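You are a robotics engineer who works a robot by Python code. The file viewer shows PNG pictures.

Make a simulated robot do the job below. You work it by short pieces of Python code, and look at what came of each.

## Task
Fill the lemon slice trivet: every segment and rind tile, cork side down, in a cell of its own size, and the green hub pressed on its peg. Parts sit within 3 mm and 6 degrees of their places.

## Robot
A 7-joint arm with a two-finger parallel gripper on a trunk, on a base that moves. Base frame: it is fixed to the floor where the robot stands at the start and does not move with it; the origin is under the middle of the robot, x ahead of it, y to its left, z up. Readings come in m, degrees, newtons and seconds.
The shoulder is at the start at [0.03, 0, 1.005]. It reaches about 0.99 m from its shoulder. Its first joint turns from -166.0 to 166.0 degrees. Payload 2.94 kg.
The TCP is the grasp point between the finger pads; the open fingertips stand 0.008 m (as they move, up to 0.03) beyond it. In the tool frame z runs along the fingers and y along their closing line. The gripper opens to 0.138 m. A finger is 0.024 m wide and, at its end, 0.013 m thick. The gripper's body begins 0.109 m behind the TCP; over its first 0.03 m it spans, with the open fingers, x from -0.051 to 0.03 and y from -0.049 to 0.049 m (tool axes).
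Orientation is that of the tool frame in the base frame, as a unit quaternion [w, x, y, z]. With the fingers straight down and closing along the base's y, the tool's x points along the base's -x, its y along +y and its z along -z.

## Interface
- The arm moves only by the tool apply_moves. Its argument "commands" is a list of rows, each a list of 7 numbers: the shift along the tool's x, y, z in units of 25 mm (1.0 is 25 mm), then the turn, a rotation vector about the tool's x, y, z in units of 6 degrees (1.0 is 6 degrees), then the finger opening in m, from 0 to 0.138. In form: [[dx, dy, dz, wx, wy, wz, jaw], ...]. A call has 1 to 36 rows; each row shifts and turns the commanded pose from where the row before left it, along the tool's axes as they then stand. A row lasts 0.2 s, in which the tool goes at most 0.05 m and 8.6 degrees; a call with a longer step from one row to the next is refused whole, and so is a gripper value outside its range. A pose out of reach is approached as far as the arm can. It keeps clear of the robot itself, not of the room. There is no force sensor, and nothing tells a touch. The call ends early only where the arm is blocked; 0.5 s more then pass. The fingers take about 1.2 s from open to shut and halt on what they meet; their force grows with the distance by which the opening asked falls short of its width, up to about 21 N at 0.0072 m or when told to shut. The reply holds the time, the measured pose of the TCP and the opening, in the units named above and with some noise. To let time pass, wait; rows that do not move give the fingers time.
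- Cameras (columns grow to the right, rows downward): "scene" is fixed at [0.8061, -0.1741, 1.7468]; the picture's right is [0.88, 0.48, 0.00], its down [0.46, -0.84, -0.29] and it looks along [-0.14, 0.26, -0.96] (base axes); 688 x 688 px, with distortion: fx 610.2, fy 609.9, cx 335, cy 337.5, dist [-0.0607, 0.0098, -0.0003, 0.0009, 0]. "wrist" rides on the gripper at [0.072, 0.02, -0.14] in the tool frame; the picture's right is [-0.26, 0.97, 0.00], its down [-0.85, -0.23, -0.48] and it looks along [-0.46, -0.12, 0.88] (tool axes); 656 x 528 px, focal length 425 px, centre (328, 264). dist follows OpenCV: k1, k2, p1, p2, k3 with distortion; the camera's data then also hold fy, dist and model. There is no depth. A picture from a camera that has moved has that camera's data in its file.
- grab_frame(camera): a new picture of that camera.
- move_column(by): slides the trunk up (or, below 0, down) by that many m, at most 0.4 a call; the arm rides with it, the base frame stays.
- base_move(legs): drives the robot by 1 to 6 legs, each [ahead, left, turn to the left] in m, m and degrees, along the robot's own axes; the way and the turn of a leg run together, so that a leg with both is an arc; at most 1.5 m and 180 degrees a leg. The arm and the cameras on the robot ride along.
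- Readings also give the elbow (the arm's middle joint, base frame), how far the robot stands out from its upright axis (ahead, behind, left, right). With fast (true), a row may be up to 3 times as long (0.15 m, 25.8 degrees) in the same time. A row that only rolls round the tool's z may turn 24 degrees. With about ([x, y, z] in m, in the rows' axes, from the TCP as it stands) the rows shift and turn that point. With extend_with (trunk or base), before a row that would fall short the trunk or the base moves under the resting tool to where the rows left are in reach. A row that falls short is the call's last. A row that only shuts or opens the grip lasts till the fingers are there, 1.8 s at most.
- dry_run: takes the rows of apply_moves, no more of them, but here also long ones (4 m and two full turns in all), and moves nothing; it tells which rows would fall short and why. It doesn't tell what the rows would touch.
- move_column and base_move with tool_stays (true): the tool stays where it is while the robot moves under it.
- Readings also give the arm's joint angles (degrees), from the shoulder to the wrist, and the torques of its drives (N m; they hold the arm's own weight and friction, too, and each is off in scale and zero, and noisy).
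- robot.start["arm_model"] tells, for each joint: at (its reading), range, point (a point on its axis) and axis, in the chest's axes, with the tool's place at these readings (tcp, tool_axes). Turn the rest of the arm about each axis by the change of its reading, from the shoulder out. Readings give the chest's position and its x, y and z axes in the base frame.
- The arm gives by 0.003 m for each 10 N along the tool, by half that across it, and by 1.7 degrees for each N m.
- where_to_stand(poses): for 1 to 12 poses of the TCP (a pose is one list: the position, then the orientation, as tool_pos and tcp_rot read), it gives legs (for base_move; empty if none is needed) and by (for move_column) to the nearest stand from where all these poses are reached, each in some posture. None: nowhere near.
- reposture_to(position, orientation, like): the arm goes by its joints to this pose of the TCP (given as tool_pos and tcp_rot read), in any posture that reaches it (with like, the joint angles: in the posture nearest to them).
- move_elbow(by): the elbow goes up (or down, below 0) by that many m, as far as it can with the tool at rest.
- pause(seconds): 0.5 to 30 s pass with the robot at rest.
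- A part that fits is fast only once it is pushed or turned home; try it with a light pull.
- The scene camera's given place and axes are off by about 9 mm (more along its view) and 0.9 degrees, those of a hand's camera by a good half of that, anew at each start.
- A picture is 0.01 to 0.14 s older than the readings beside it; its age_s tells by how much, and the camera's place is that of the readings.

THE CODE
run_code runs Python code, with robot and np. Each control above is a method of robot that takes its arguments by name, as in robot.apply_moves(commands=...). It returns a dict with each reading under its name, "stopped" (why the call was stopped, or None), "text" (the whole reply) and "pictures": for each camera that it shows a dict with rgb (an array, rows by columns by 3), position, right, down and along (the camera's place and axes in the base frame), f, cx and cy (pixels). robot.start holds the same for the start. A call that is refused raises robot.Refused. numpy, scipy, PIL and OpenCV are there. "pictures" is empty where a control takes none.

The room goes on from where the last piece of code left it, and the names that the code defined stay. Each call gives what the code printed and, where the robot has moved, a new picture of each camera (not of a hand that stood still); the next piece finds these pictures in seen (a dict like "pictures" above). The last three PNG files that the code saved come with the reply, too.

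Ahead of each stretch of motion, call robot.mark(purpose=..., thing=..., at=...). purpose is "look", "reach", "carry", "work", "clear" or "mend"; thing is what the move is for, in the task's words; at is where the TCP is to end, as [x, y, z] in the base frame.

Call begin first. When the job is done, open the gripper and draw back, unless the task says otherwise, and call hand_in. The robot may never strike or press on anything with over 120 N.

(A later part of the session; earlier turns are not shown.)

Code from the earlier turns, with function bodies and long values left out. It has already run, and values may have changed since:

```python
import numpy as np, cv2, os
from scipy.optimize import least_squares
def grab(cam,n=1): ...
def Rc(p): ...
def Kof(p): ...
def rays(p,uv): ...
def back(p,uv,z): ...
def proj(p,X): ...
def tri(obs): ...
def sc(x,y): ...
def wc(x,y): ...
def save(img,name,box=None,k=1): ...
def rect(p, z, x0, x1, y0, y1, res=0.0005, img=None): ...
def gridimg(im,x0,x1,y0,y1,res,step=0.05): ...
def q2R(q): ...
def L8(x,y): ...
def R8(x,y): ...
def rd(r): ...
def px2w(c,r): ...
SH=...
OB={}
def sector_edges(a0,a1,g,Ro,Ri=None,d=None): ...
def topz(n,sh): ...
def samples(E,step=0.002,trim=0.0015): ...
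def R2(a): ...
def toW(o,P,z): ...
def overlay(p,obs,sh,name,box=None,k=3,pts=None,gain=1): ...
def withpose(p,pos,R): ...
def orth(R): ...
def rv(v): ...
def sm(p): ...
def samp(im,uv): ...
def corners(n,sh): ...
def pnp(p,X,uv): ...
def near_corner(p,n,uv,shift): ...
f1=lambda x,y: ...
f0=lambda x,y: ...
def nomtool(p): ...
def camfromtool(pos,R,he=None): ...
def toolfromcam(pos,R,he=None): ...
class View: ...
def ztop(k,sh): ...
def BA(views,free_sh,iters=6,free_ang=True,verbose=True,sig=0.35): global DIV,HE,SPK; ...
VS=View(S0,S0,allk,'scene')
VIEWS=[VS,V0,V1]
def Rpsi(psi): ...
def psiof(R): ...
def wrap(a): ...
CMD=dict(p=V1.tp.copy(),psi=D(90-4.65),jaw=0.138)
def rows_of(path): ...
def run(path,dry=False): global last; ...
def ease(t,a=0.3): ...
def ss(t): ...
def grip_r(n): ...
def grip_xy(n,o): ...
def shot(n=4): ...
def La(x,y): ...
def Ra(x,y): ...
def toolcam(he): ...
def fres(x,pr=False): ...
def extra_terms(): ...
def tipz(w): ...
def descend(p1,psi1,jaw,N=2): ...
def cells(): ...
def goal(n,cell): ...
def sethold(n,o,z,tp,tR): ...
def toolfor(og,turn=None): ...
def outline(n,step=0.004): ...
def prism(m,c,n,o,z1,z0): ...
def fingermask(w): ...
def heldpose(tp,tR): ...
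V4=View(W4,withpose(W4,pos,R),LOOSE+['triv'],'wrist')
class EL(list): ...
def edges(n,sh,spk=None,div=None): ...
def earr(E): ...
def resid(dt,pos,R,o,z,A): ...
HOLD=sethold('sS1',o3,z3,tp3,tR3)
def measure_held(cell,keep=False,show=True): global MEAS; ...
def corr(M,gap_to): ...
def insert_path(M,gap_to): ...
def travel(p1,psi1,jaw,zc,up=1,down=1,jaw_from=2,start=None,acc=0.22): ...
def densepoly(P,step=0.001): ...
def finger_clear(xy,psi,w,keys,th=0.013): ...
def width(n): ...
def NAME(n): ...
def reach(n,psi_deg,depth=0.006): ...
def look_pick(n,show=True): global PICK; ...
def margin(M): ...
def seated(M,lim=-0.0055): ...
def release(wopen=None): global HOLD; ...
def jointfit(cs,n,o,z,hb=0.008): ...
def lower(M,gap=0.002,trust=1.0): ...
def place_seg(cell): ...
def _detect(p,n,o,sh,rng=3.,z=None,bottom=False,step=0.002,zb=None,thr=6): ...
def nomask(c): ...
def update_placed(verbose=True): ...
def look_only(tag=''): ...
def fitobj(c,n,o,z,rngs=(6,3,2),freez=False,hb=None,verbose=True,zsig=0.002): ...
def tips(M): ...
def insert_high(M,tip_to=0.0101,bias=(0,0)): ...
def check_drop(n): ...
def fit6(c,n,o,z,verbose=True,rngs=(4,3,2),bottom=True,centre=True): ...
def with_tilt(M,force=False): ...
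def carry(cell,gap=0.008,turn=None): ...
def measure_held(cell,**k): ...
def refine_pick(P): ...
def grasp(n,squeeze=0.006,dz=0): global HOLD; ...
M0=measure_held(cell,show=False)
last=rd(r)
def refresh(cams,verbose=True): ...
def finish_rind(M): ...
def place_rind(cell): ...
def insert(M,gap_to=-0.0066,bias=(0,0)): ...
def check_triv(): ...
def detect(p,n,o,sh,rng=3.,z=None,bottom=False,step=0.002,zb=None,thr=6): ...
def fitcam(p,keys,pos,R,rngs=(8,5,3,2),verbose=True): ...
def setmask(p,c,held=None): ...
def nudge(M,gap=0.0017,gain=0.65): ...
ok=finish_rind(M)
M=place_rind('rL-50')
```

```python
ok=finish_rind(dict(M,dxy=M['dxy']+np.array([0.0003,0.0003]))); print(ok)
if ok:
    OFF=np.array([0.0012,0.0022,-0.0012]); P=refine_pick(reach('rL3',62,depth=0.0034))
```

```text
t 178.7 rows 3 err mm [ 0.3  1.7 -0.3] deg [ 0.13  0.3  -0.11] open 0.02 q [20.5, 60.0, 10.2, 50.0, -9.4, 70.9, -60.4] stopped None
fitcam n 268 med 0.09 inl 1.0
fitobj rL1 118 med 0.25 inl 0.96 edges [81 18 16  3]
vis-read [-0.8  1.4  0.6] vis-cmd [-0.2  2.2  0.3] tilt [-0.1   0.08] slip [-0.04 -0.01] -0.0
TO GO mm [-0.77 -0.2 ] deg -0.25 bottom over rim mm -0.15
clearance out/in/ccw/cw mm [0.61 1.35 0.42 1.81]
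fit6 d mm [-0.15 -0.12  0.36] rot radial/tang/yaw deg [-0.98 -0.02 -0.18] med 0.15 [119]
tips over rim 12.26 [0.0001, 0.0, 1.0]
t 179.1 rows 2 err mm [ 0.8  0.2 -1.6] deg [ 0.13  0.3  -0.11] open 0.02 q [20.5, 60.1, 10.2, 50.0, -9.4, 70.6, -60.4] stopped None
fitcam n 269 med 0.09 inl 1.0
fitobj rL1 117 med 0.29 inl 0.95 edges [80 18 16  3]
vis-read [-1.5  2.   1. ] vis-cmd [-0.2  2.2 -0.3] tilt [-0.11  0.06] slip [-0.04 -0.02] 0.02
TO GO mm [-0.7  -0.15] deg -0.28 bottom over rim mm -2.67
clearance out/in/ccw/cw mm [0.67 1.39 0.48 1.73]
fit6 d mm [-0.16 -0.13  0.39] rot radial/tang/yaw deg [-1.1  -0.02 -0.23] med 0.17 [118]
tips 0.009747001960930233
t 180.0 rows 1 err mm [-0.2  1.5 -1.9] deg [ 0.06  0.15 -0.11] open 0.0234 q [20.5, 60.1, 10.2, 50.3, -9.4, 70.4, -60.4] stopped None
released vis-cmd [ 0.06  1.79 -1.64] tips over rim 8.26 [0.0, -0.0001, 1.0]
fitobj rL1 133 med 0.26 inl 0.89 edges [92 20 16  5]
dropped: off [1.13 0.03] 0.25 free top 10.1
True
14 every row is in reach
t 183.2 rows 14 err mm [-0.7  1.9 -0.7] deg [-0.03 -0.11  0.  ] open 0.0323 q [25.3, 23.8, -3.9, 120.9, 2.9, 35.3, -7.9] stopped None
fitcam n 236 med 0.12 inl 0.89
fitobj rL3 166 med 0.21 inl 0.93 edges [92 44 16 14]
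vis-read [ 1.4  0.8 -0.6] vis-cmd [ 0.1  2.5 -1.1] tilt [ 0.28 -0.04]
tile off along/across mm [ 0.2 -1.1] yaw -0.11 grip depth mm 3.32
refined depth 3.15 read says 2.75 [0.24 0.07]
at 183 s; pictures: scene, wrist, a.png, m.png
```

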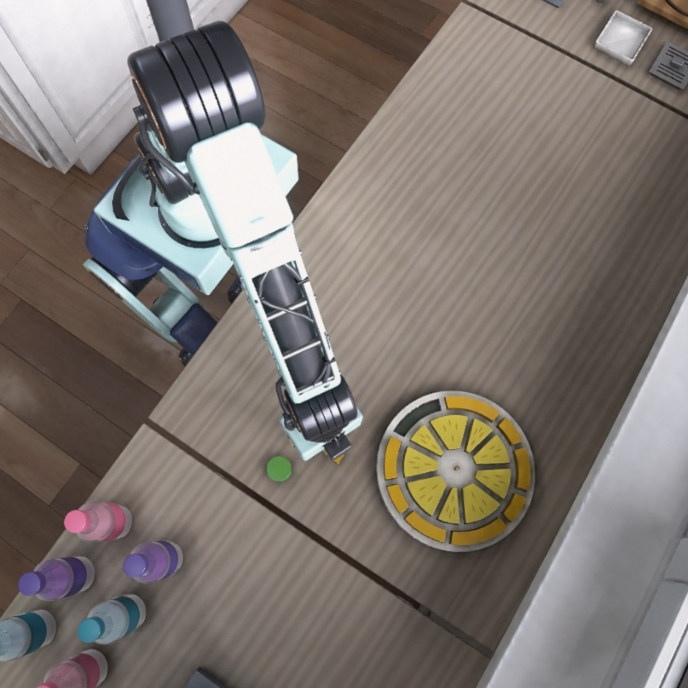

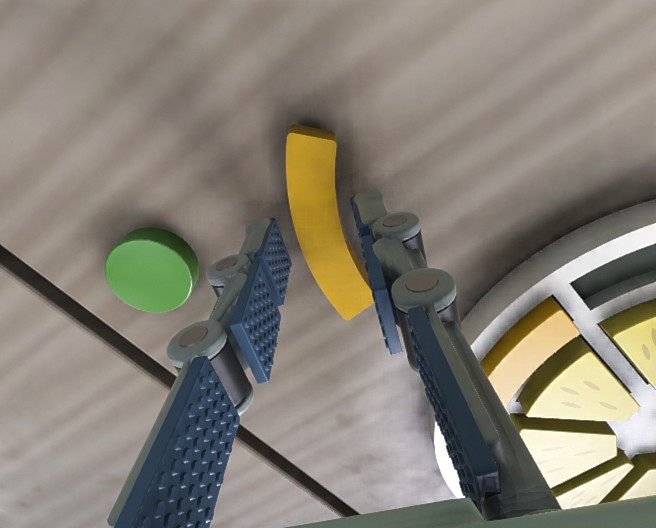

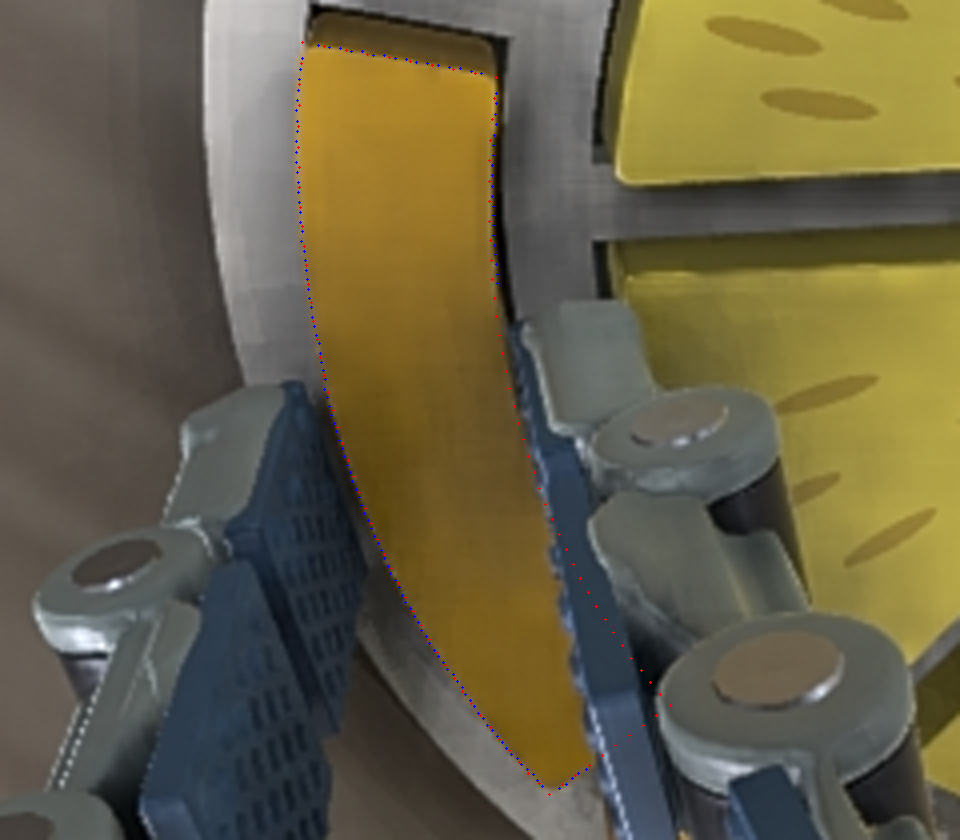

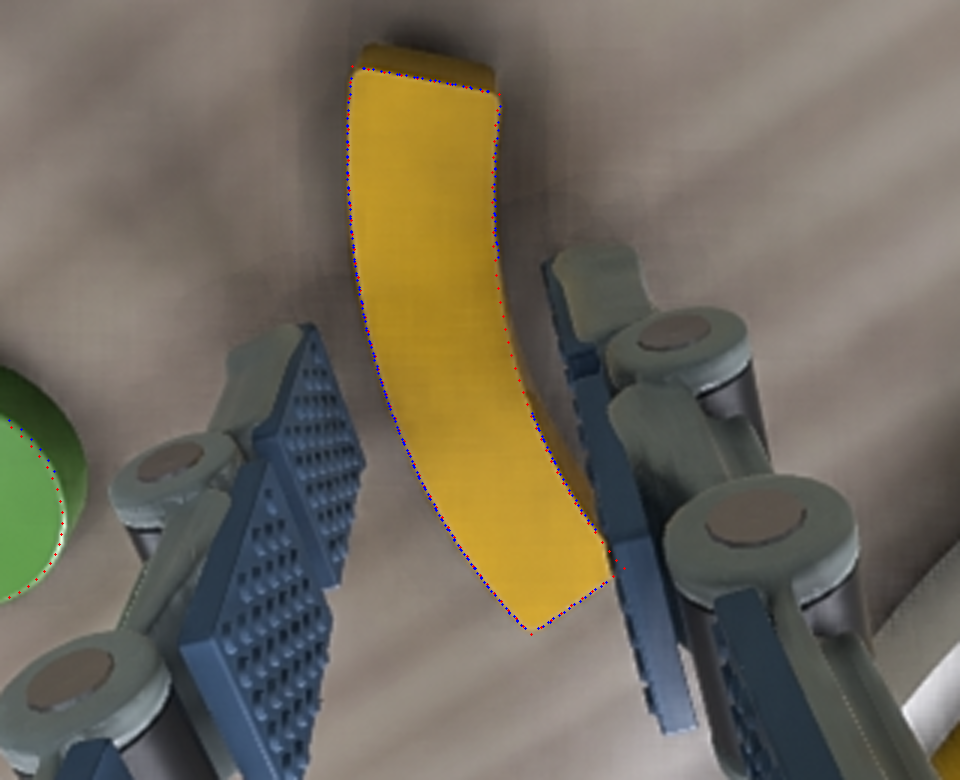

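```python
v=View(P['p'],P['c'],['rL3','hub','triv'],'wrist'); v.detect(2); VIEWS.append(v)
grasp('rL3'); OFFT=np.array([-0.0004,0.002,-0.001]); M=place_rind('rL+150')
```

```text
t 183.9 rows 1 err mm [-0.7  1.9 -0.8] deg [-0.03 -0.11  0.  ] open 0.0204 q [25.3, 23.8, -3.9, 121.0, 3.0, 35.2, -8.0] stopped None
fitobj rL3 120 med 0.23 inl 0.95 edges [84 17 16  3]
held: off [-0.22 -1.58] yaw 1.26 depth 3.37 opening 0.0204
17 psi -27.4 every row is in reach
t 187.8 rows 17 err mm [-0.3  0.4 -2. ] deg [0.04 0.16 0.12] open 0.0204 q [-5.1, 29.7, -18.2, 106.6, 12.5, 45.8, 93.0] stopped None
fitcam n 355 med 0.09 inl 0.98
fitobj rL3 103 med 0.26 inl 0.91 edges [69 15 16  3]
vis-read [-0.4  0.9  1. ] vis-cmd [-0.2  1.9 -0.6] tilt [-0.31  0.06] slip [0.05 0.12] 0.12
TO GO mm [-0.15  0.  ] deg -0.27 bottom over rim mm 8.39
clearance out/in/ccw/cw mm [0.95 0.74 0.86 0.9 ]
fit6 d mm [0.13 0.15 0.5 ] rot radial/tang/yaw deg [-0.71 -0.02 -0.14] med 0.2 [104, 16]
t 188.4 rows 2 err mm [ 0.2  1.6 -1. ] deg [ 0.14  0.22 -0.23] open 0.0204 q [-5.1, 30.1, -18.2, 106.8, 12.8, 45.2, 93.3] stopped None
fitcam n 330 med 0.1 inl 0.99
fitobj rL3 103 med 0.23 inl 0.93 edges [69 15 16  3]
vis-read [-0.1  0.1  0.9] vis-cmd [0.2 1.8 0.2] tilt [-0.32  0.07] slip [0.05 0.13] 0.11
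TO GO mm [-0.44  0.05] deg 0.23 bottom over rim mm 3.79
clearance out/in/ccw/cw mm [1.33 0.58 0.97 0.56]
fit6 d mm [0.13 0.15 0.5 ] rot radial/tang/yaw deg [-0.68 -0.02 -0.14] med 0.16 [103, 16]
at 188 s; pictures: scene, wrist, m.png
```

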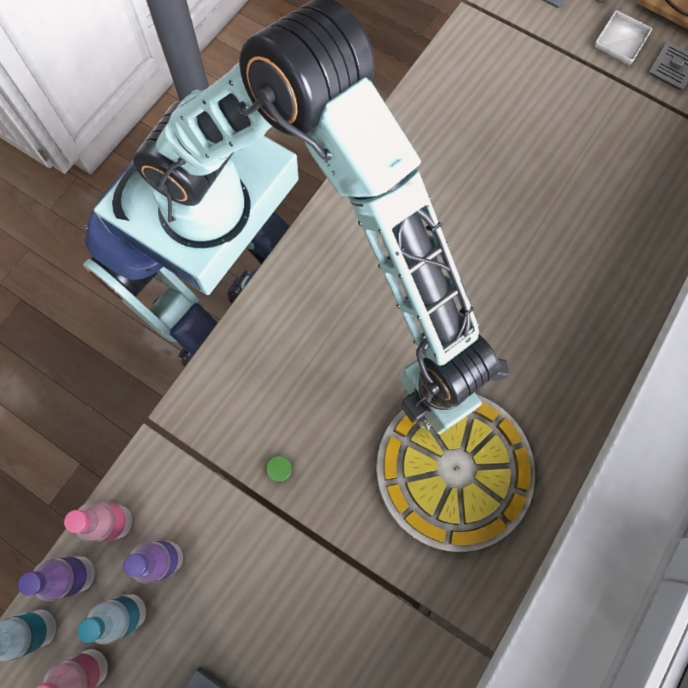

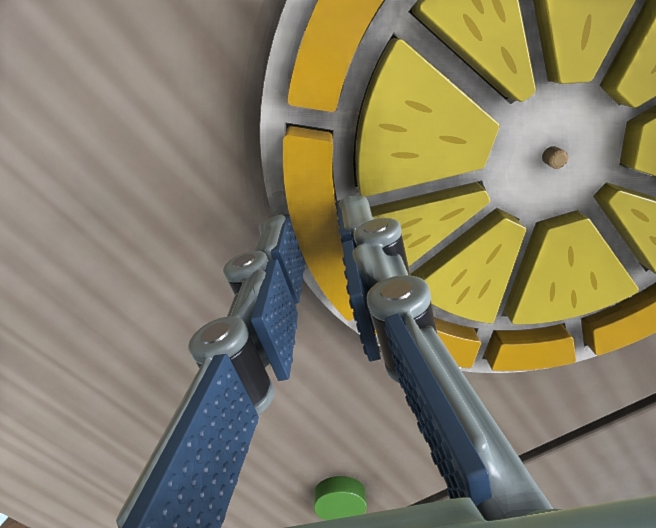

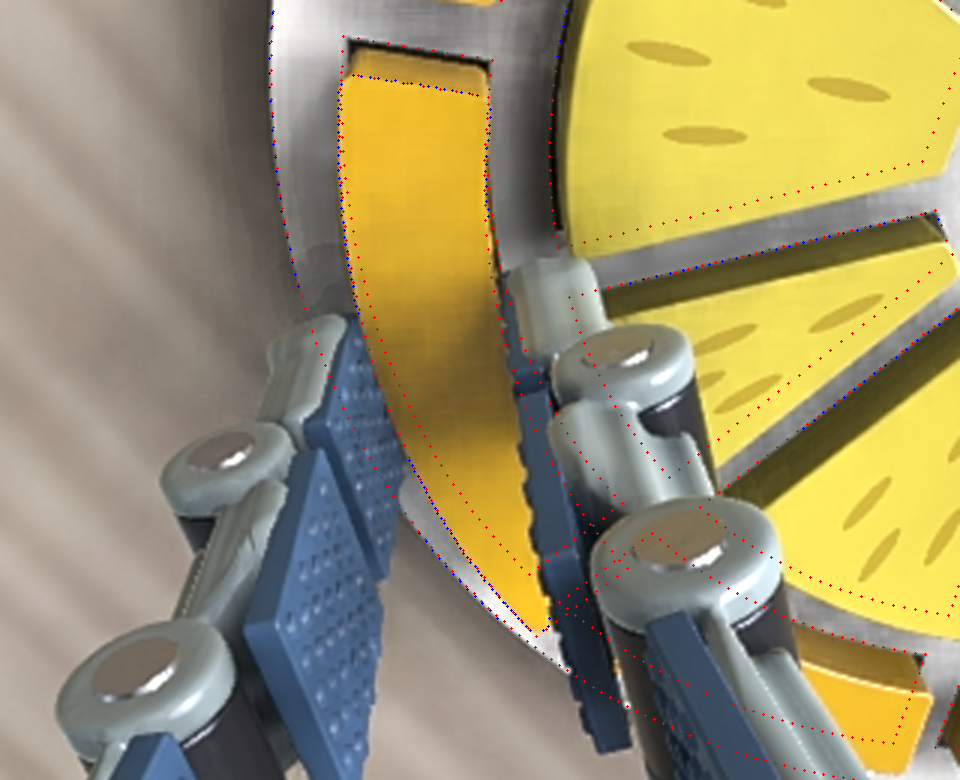

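```python
ok=finish_rind(dict(M,dxy=M['dxy']+np.array([-0.00015,-0.0003]))); print(ok)
if ok:
    OB['hub'][2]=0.0
    OFF=np.array([0.0005,0.0028,-0.001]); P=refine_pick(reach('hub',0,depth=0.0038))
    check_triv(); refresh([])
```

```text
t 189.2 rows 3 err mm [ 0.   1.4 -0.2] deg [ 0.14  0.22 -0.34] open 0.0204 q [-4.9, 30.7, -18.0, 107.1, 13.1, 44.4, 92.9] stopped None
fitcam n 318 med 0.09 inl 0.99
fitobj rL3 103 med 0.25 inl 0.93 edges [69 15 16  3]
vis-read [-0.4  0.6  0.9] vis-cmd [-0.6  1.8  0.6] tilt [-0.31  0.05] slip [0.04 0.14] 0.07
TO GO mm [0.65 0.18] deg 0.28 bottom over rim mm -1.99
clearance out/in/ccw/cw mm [0.2  1.19 0.83 1.49]
fit6 d mm [0.13 0.13 0.51] rot radial/tang/yaw deg [-0.61 -0.02 -0.11] med 0.2 [103]
tips over rim 10.76 [0.0, 0.0001, 1.0]
t 189.8 rows 1 err mm [-0.6  1.5 -0.1] deg [ 0.1   0.06 -0.34] open 0.0233 q [-4.9, 30.6, -18.0, 107.2, 13.1, 44.3, 93.0] stopped None
released vis-cmd [-0.97  2.    0.06] tips over rim 10.1 [-0.0002, 0.0001, 1.0]
fitobj rL3 127 med 0.13 inl 0.87 edges [92 15 16  4]
dropped: off [-0.96 -0.55] 0.74 free top 10.4
True
10 every row is in reach
t 192.2 rows 10 err mm [-1.7  2.4 -1.2] deg [ 0.08  0.24 -0.32] open 0.0515 q [25.8, 27.4, -16.6, 117.4, 12.5, 37.1, 35.0] stopped None
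fitcam n 53 med 0.32 inl 0.72
fitobj hub 105 med 0.34 inl 0.72 edges [105]
vis-read [ 0.9 -0.7 -0.9] vis-cmd [-0.6  2.  -2.2] tilt [-0.19  0.34]
tile off along/across mm [1.1 0.8] yaw 0.47 grip depth mm 5.04
refined depth 4.47 read says 4.14 [-0.26  0.1 ]
fitobj triv 576 med 0.06 inl 1.0 edges [576]
trivet moved mm, deg [0.03 0.04] -0.06
sS1@in off [ 0.73 -0.1 ] -0.01 [85]
sM1@in off [ 0.55 -0.64] 0.46 [111]
sL3@in off [ 0.64 -0.36] 0.44 [111]
sL1@in off [0.96 0.61] -0.2 [115]
rS2@in off [0.79 0.35] 0.09 [59]
sS3@in off [0.31 1.08] -0.19 [71]
sM3@in off [-0.62 -0.06] 0.74 [97]
sS2@in off [1.14 0.17] -0.17 [82]
sM2@in off [-0.93 -0.29] -0.03 [46]
sL2@in off [-0.06  0.83] -0.55 [111]
rS3@in off [ 0.22 -1.5 ] 0.08 [66]
rM1@in off [0.16 0.66] 0.43 [83]
rM2@in off [-0.57 -0.44] 0.02 [78]
rS1@in off [ 0.1  -0.31] -0.45 [59]
rM3@in off [ 0.48 -0.36] 0.13 [88]
rL2@in off [-0.46  0.3 ] 0.69 [108]
rL1@in off [1.08 0.05] 0.5 [133]
rL3@in off [-0.83 -0.65] 0.81 [148]
at 192 s; pictures: scene, wrist, a.png, m.png
```

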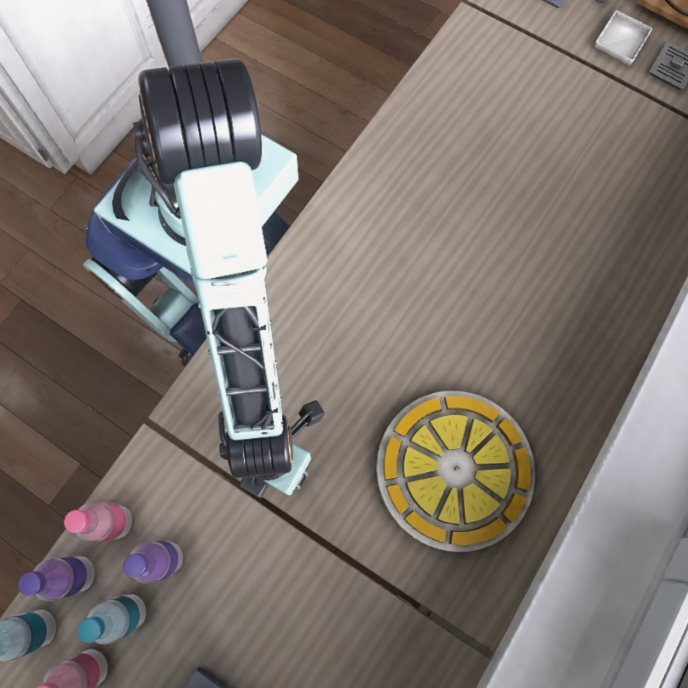

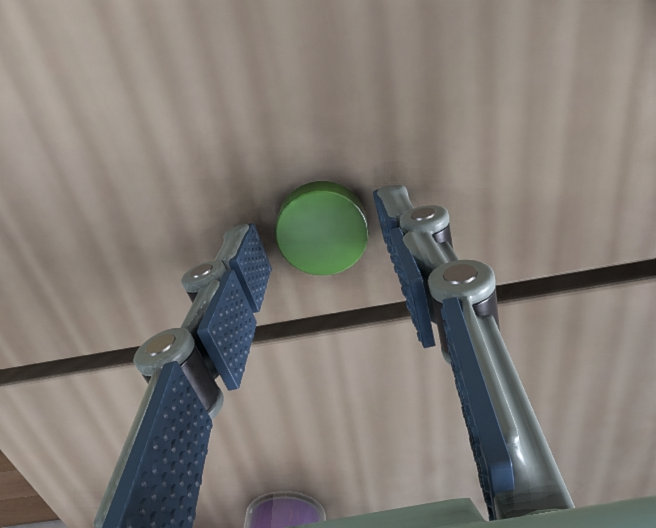

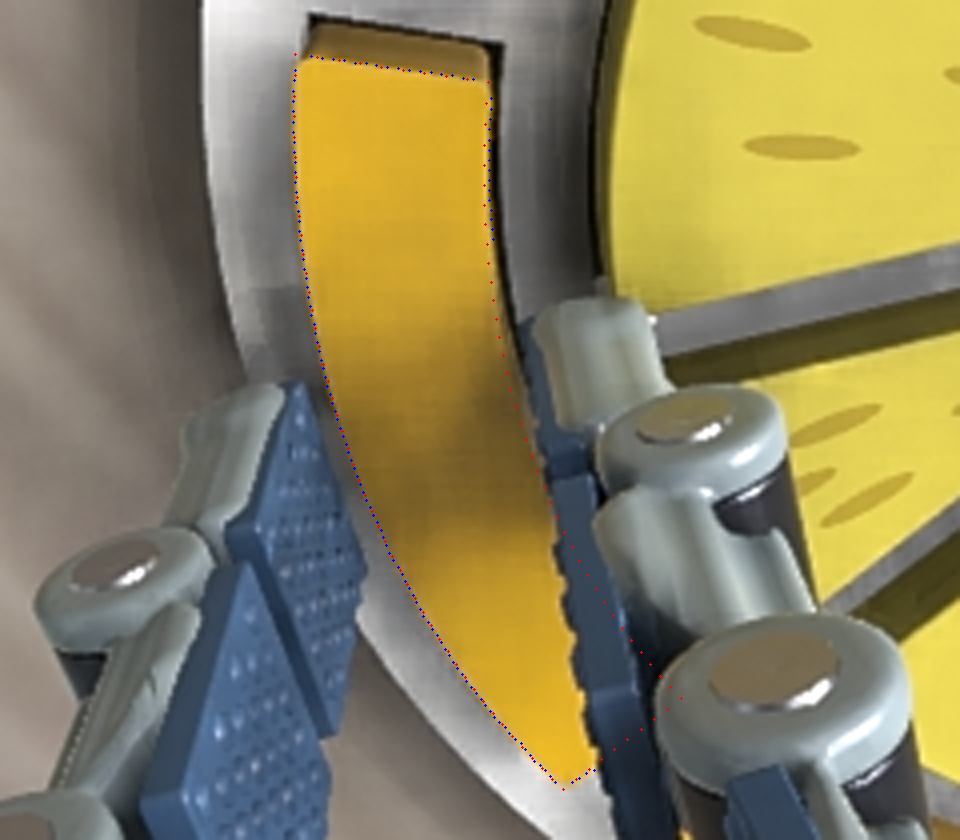

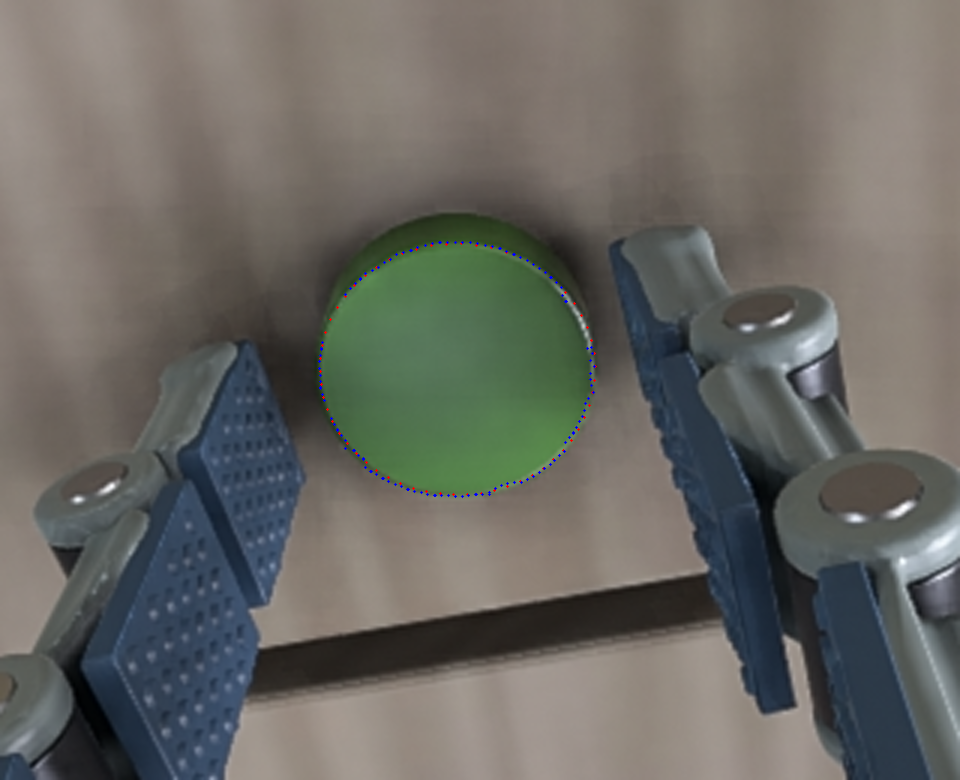

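```python
cams=[v.cam() for v in VIEWS if v.kind=='wrist' and 'hub' in v.obs]+[VS.cam()]
ds=[]
for c_ in cams:
    for b in (False,True):
        d=detect(c_,'hub',OB['hub'],SH,2,bottom=b,step=0.001)
        if d and len(d['I'])>25 and not(b and c_['position'][2]>1.5): ds.append((c_,d)); print(c_['position'].round(2),b,len(d['I']))
def f(x):
    sh=dict(SH,hR=SH['hR']+x[2]*1e-3,hh=SH['hh']+x[3]*1e-3); A=earr(edges('hub',sh))
    return np.concatenate([resid(d,c_['position'],Rc(c_),OB['hub']+np.r_[x[:2],0]*1e-3,sh['zt'] if d['bottom'] else topz('hub',sh),A) for c_,d in ds])
so=least_squares(f,np.zeros(4),loss='cauchy',f_scale=0.4); print(so.x,np.median(np.abs(f(so.x))),SH['hR'],SH['hh'])
OB['hub'][:2]+=so.x[:2]*1e-3; SH['hR']+=so.x[2]*1e-3; SH['hh']+=so.x[3]*1e-3
P=refine_pick(dict(P,o=OB['hub'].copy())); PICK=P
grasp('hub',squeeze=0.007,dz=0.0005)
save(HOLD['img']['img'],'a.png',(240,160,420,310),6)
```

```text
[0.29 0.25 1.09] False 108
[0.29 0.25 1.09] True 42
[ 0.56 -0.09  0.92] False 79
[ 0.69 -0.01  0.92] False 85
[ 0.81 -0.17  1.74] False 82
[ 0.06055797  0.01633376  0.02150477 -0.10302722] 0.20805200180701627 0.019290248294938146 0.010957536528697132
refined depth 4.71 read says 4.04 [-0.27  0.11]
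t 193.5 rows 2 err mm [-0.4  2.4 -1.5] deg [0.16 0.16 0.  ] open 0.04 q [25.9, 27.3, -16.5, 117.4, 12.4, 37.2, 34.8] stopped None
fitobj hub 89 med 0.59 inl 0.63 edges [89]
held: off [-0.18  1.02] yaw 0.54 depth 4.39 opening 0.04
at 194 s; pictures: scene, wrist, a.png
```

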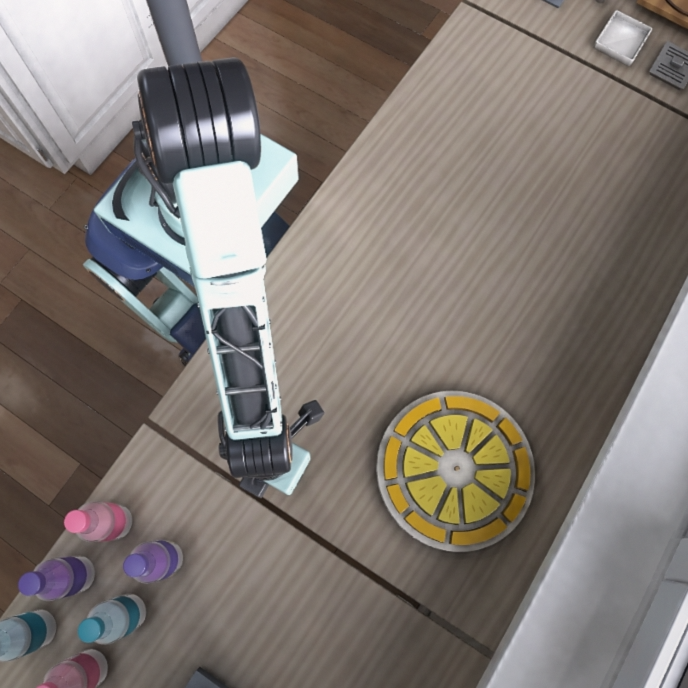

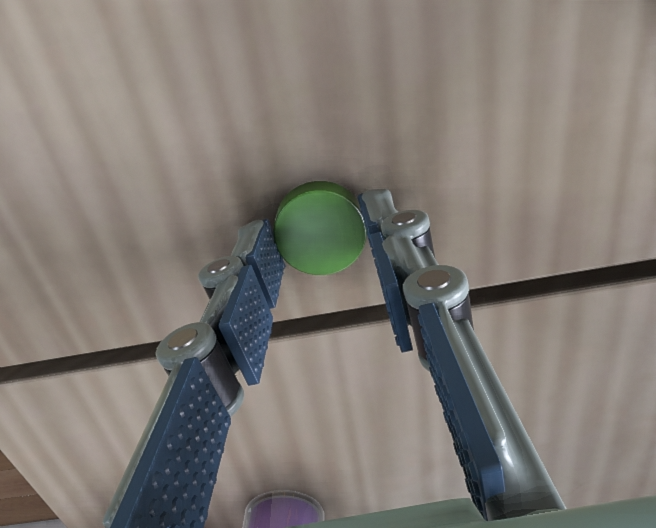

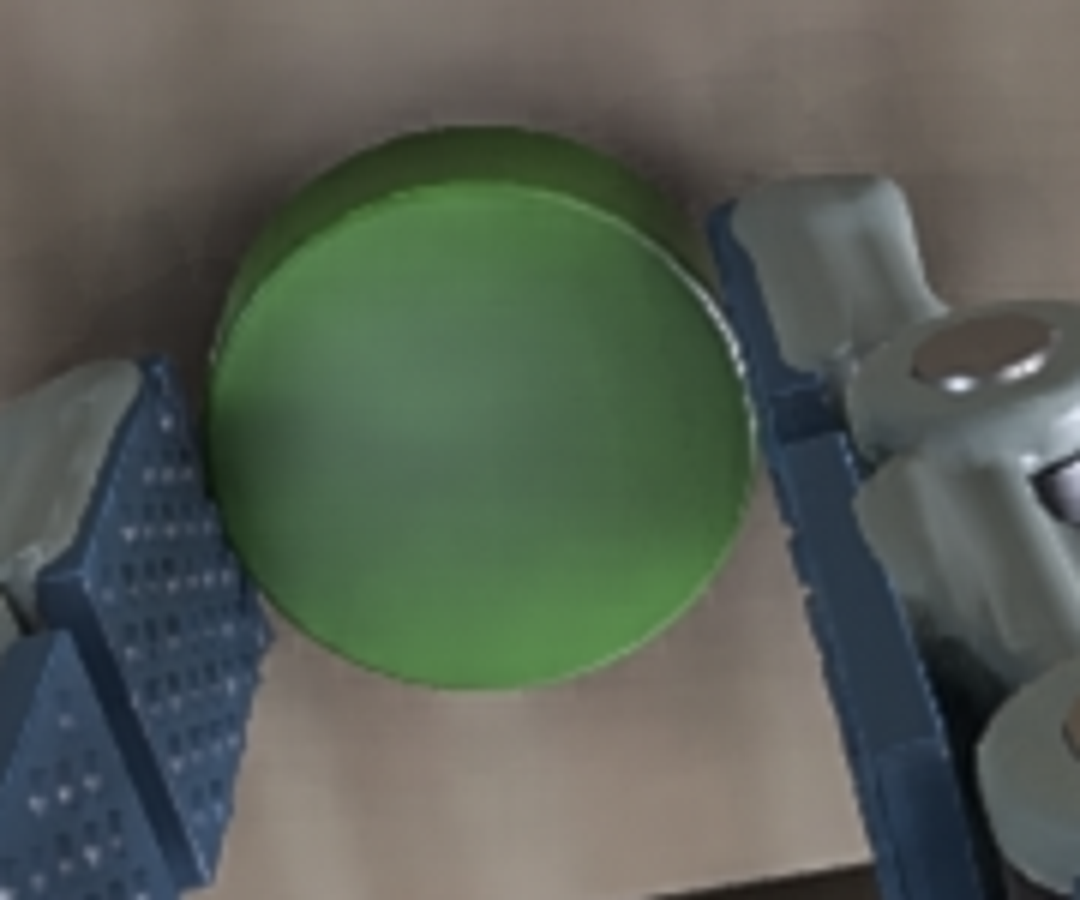

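```python
def peg_offsets():
    out=[]
    for c_ in (V4.cam(),MEAS['c'],M0['c']):
        im=c_['img']; zc_=SH['zt']+SH['ht']; u=proj(c_,[[*OB['triv'][:2],zc_+0.0033]])[0]; x0,y0=int(u[0])-20,int(u[1])-20
        sub=cv2.resize(im[y0:y0+41,x0:x0+41],None,fx=8,fy=8,interpolation=cv2.INTER_CUBIC); s_=(sub[...,0]-sub[...,2])/(sub[...,0]+10)
        m=(s_>0.16).astype(np.uint8); cn=max(cv2.findContours(m,cv2.RETR_EXTERNAL,cv2.CHAIN_APPROX_NONE)[0],key=len); mo=cv2.moments(cv2.convexHull(cn))
        uv=np.array([x0+(mo['m10']/mo['m00']+.5)/8-.5,y0+(mo['m01']/mo['m00']+.5)/8-.5]); print('peg off mm',((back(c_,[uv],zc_+0.0031)[0][:2]-OB['triv'][:2])*1e3).round(2),c_['position'].round(2))
peg_offsets()
OFFT=np.array([-0.0004,0.002,-0.0008])
HOLD['dth']=wrap(0-CMD['psi'])*0; 
n='hub'; xy=OB['triv'][:2]-R2(CMD['psi'])@HOLD['rel']; p1=np.r_[xy,SH['zt']+SH['ht']+0.015+SH['hh']+HOLD['dz']]-OFFT
path=travel(p1,CMD['psi'],CMD['jaw'],zc=p1[2]+0.022,up=1,down=2); t=run(path,True); print(len(path),t); assert 'every row' in t
robot.mark(purpose='carry',thing='green hub',at=[float(x) for x in p1-[0,0,0.012]]); run(path)
M=measure_held('hub')
def hub_sil(M):
    c=M['c']; im=c['img']; zc_=M['z']-SH['hh']/2; u=proj(c,[[*M['o'][:2],zc_]])[0]
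    # silhouette ends along the direction in which the hub's axis leans in the picture
    ax=proj(c,[[*M['o'][:2],zc_+0.005]])[0]-u; ax/=np.linalg.norm(ax); ts=np.arange(-60,60,0.1); nx=np.array([-ax[1],ax[0]])
    pr=np.mean([samp(sm(c),(u+ts[:,None]*ax+k*nx)[None])[0] for k in(-2,-1,0,1,2)],0); g=(pr[:,1]-(pr[:,0]+pr[:,2])/2)/(pr[:,1]+10)
    ends=[]
    for s_ in(-1,1):
        i=np.where((s_*ts>36)&(s_*ts<56))[0]; dg=-s_*np.gradient(g)[i]; ends.append(ts[i][dg.argmax()])
    X=[back(c,[u+e*ax],zz)[0] for e,zz in zip(ends,(M['z']-SH['hh']+0.0004,M['z']-0.0004))]
    print('silhouette ends px',np.round(ends,1),'diam',np.linalg.norm((X[0]-X[1])[:2])*1e3,'centre - fit mm',(((X[0]+X[1])/2)[:2]-M['o'][:2])*1e3)
hub_sil(M)
o_=M['o'].copy(); o_[2]=psiof(M['tR']); fit6(nomask(M['c']),'hub',o_,M['z']);
```

```text
peg off mm [ 0.16 -0.31] [0.93 0.08 0.94]
peg off mm [ 0.28 -0.54] [0.91 0.1  0.94]
peg off mm [-0.25 -0.4 ] [0.99 0.09 0.98]
11 every row is in reach
t 196.9 rows 11 err mm [-1.1  0.1 -1.6] deg [0.08 0.08 0.  ] open 0.04 q [4.2, 42.6, -12.0, 82.0, 9.8, 56.7, 66.8] stopped None
fitcam n 376 med 0.12 inl 1.0
fitobj hub 85 med 0.69 inl 0.53 edges [85]
vis-read [0.1 1.  0. ] vis-cmd [-1.   0.7 -1.4] tilt [-0.17  0.08] slip [ 0.11 -0.43] -0.01
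TO GO mm [0.51 1.68] deg 0.0 bottom over rim mm 14.39
silhouette ends px [-48.8  45.1] diam 39.948792026331816 centre - fit mm [0.07616302 0.23783739]
fit6 d mm [0.03 0.25 0.18] rot radial/tang/yaw deg [-1.49 -0.01  0.03] med 0.67 [82, 26]
at 197 s; pictures: scene, wrist, m.png
```

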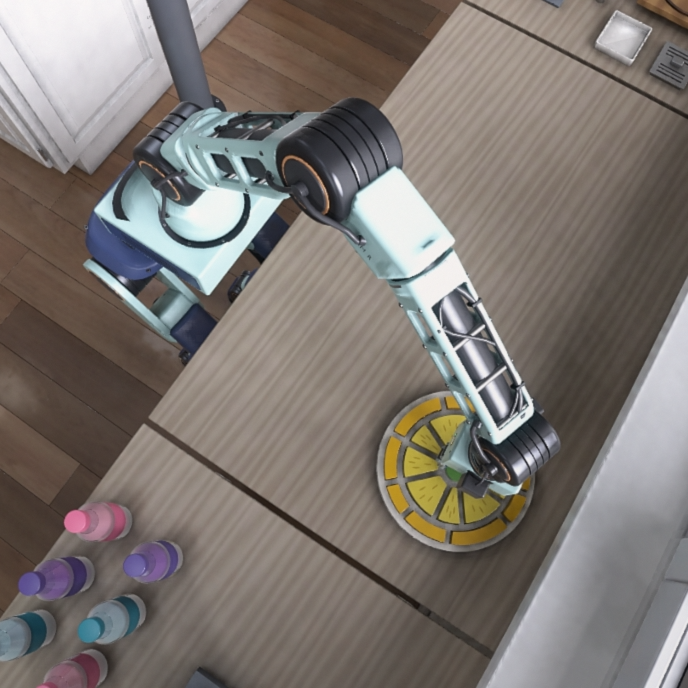

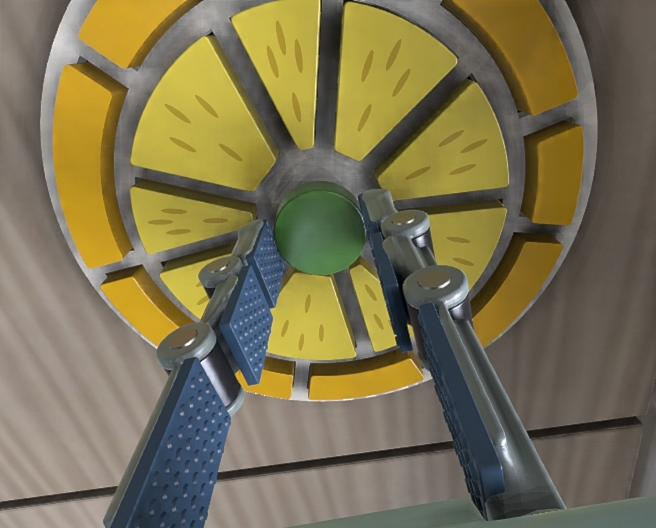

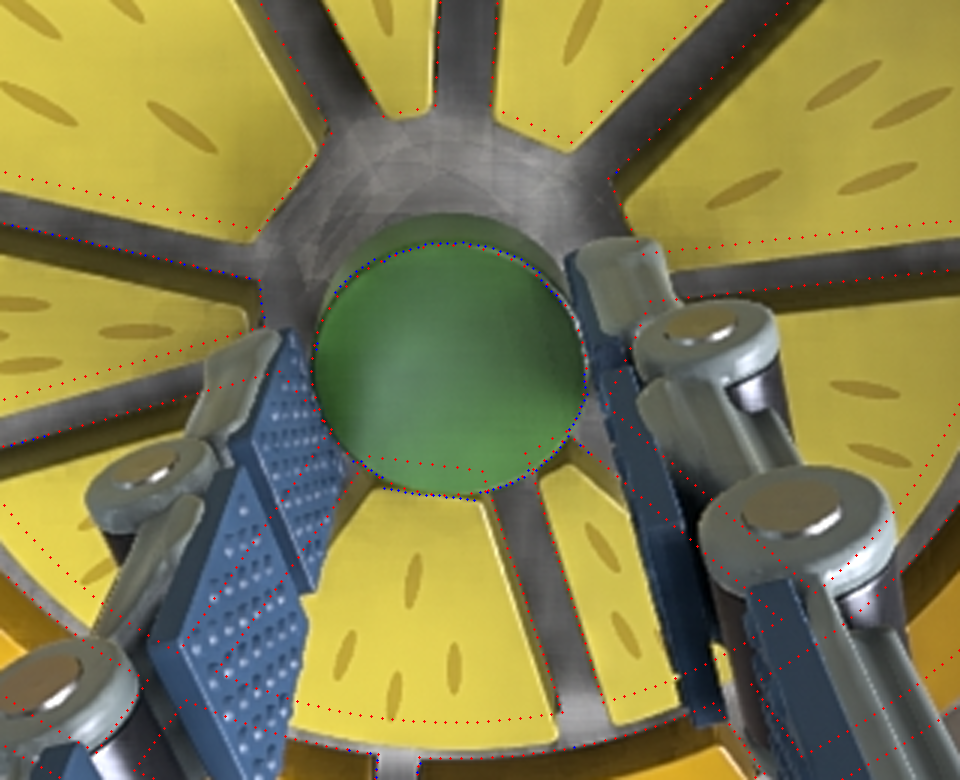

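```python
def hubM(M):
    hub_sil(M); return dict(M,dxy=M['dxy']-np.array([0.00008,0.00022]),da=0)
M=hubM(M); M=hubM(lower(M,gap=0.0100,trust=0.7)); print(M['dxy']*1e3,tips(M))
```

```text
silhouette ends px [-48.8  45.1] diam 39.948792026331816 centre - fit mm [0.07616302 0.23783739]
t 197.5 rows 2 err mm [-0.  -0.8 -0.5] deg [0.16 0.16 0.  ] open 0.04 q [4.1, 43.0, -11.9, 82.1, 9.9, 56.2, 66.9] stopped None
fitcam n 368 med 0.1 inl 0.99
fitobj hub 86 med 0.51 inl 0.63 edges [86]
vis-read [-0.7  1.2  0.2] vis-cmd [-0.8  1.1 -0.4] tilt [-0.23  0.06] slip [ 0.13 -0.32] -0.08
TO GO mm [0.08 0.1 ] deg 0.0 bottom over rim mm 10.84
silhouette ends px [-48.6  46.5] diam 40.569352954880195 centre - fit mm [-0.04807696 -0.14888673]
[-0.00165593 -0.11701921] 0.01729986330926556
at 197 s; pictures: scene, wrist, m.png
```

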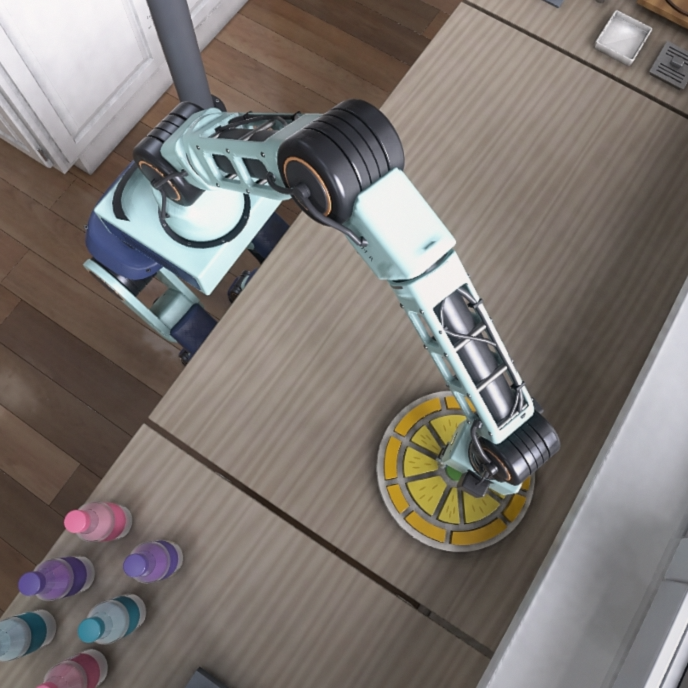

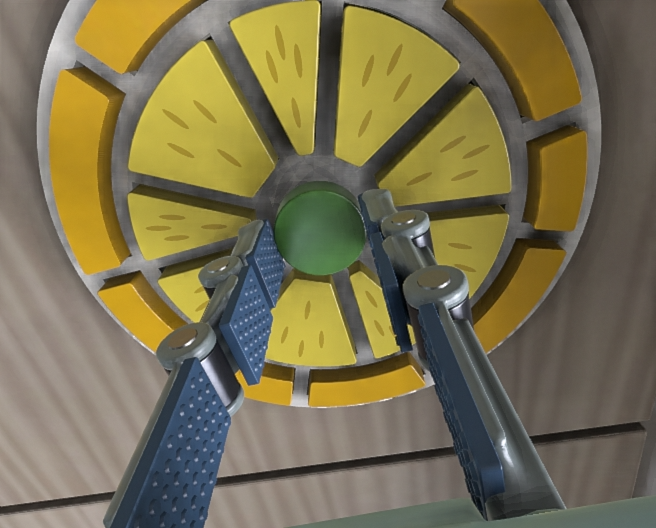

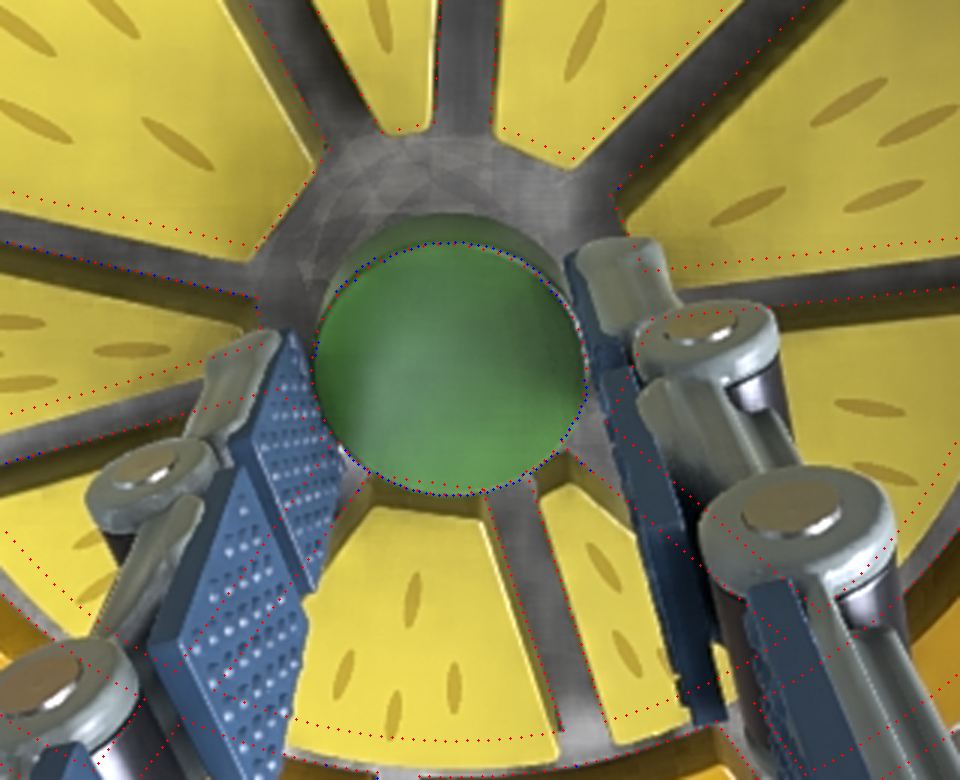

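```python
robot.mark(purpose='work',thing='green hub onto its peg',at=[float(x) for x in CMD['p']-[0,0,0.0073]])
p0=CMD['p'].copy(); run([(p0-[0,0,d_],CMD['psi'],CMD['jaw']) for d_ in (0.002,0.004,0.006,0.0073)])
M=hubM(measure_held('hub')); print('tips',tips(M),last['chest axes'][2],last['joint torques'])
o_=M['o'].copy(); o_[2]=psiof(M['tR']); fit6(nomask(M['c']),'hub',o_,M['z']);
```

```text
t 198.4 rows 4 err mm [-0.4  0.5  0.6] deg [0.24 0.08 0.  ] open 0.04 q [4.2, 43.4, -11.8, 82.2, 10.0, 55.5, 66.9] stopped None
fitcam n 384 med 0.11 inl 1.0
fitobj hub 86 med 0.47 inl 0.64 edges [86]
vis-read [-0.4  0.2  0.4] vis-cmd [-0.6  1.2  1.2] tilt [-0.14  0.23] slip [ 0.13 -0.36] 0.03
TO GO mm [-0.15 -0.01] deg 0.0 bottom over rim mm 5.15
silhouette ends px [-48.7  45.3] diam 39.97691144209055 centre - fit mm [0.05606632 0.1747018 ]
tips 0.011611953726558853 [-0.0002, 0.0001, 1.0] [-1.88, -19.23, -1.5, -5.92, -0.34, -0.01, 0.22]
fit6 d mm [ 0.01  0.11 -0.01] rot radial/tang/yaw deg [-0.68  0.02 -0.02] med 0.47 [86, 17]
at 198 s; pictures: scene, wrist, m.png
```

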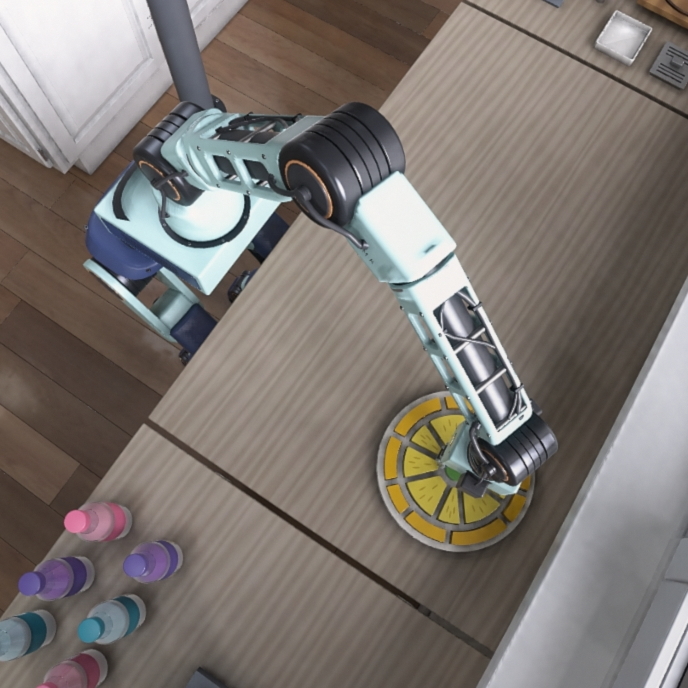

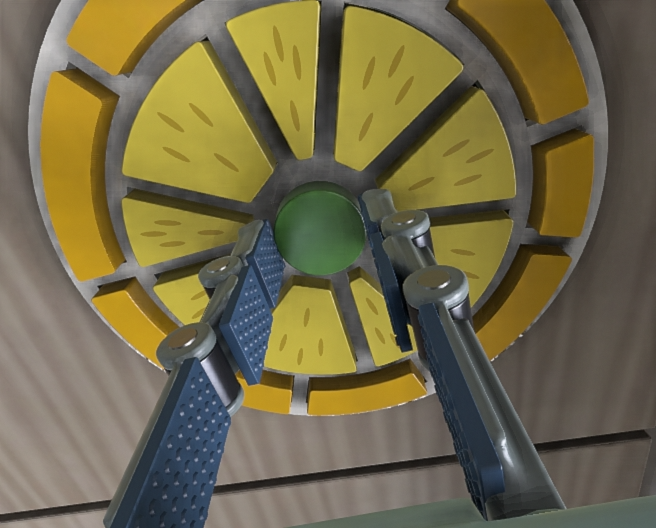

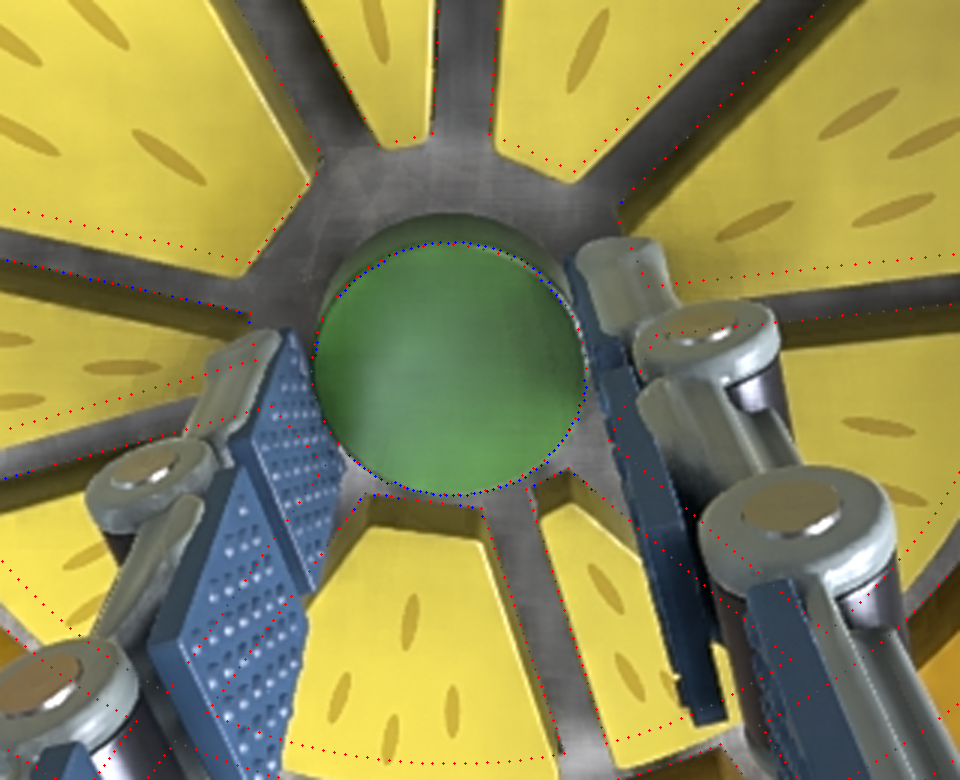

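```python
p0=CMD['p'].copy(); run([(p0-[0,0,d_],CMD['psi'],CMD['jaw']) for d_ in (0.0013,0.0025,0.0025)])
M=hubM(measure_held('hub')); print('tips',tips(M),last['chest axes'][2],last['joint torques'])
```

```text
t 199.1 rows 3 err mm [-0.5  0.6  3. ] deg [ 0.   -0.16 -0.16] open 0.04 q [4.1, 43.4, -11.9, 82.4, 10.0, 55.2, 66.8] stopped None
fitcam n 365 med 0.12 inl 0.99
fitobj hub 86 med 0.49 inl 0.7 edges [86]
vis-read [-0.4  0.7 -0.8] vis-cmd [-0.6  1.3  2.9] tilt [0.06 0.05] slip [ 0.15 -0.37] -0.04
TO GO mm [-0.22 -0.01] deg 0.0 bottom over rim mm 4.33
silhouette ends px [-48.7  45.3] diam 39.99014180629415 centre - fit mm [0.05285031 0.1701018 ]
tips 0.010789765852793762 [-0.0007, 0.0003, 1.0] [-1.82, -16.71, -1.63, -4.97, -0.23, -0.1, 0.24]
at 199 s; pictures: scene, wrist, m.png
```

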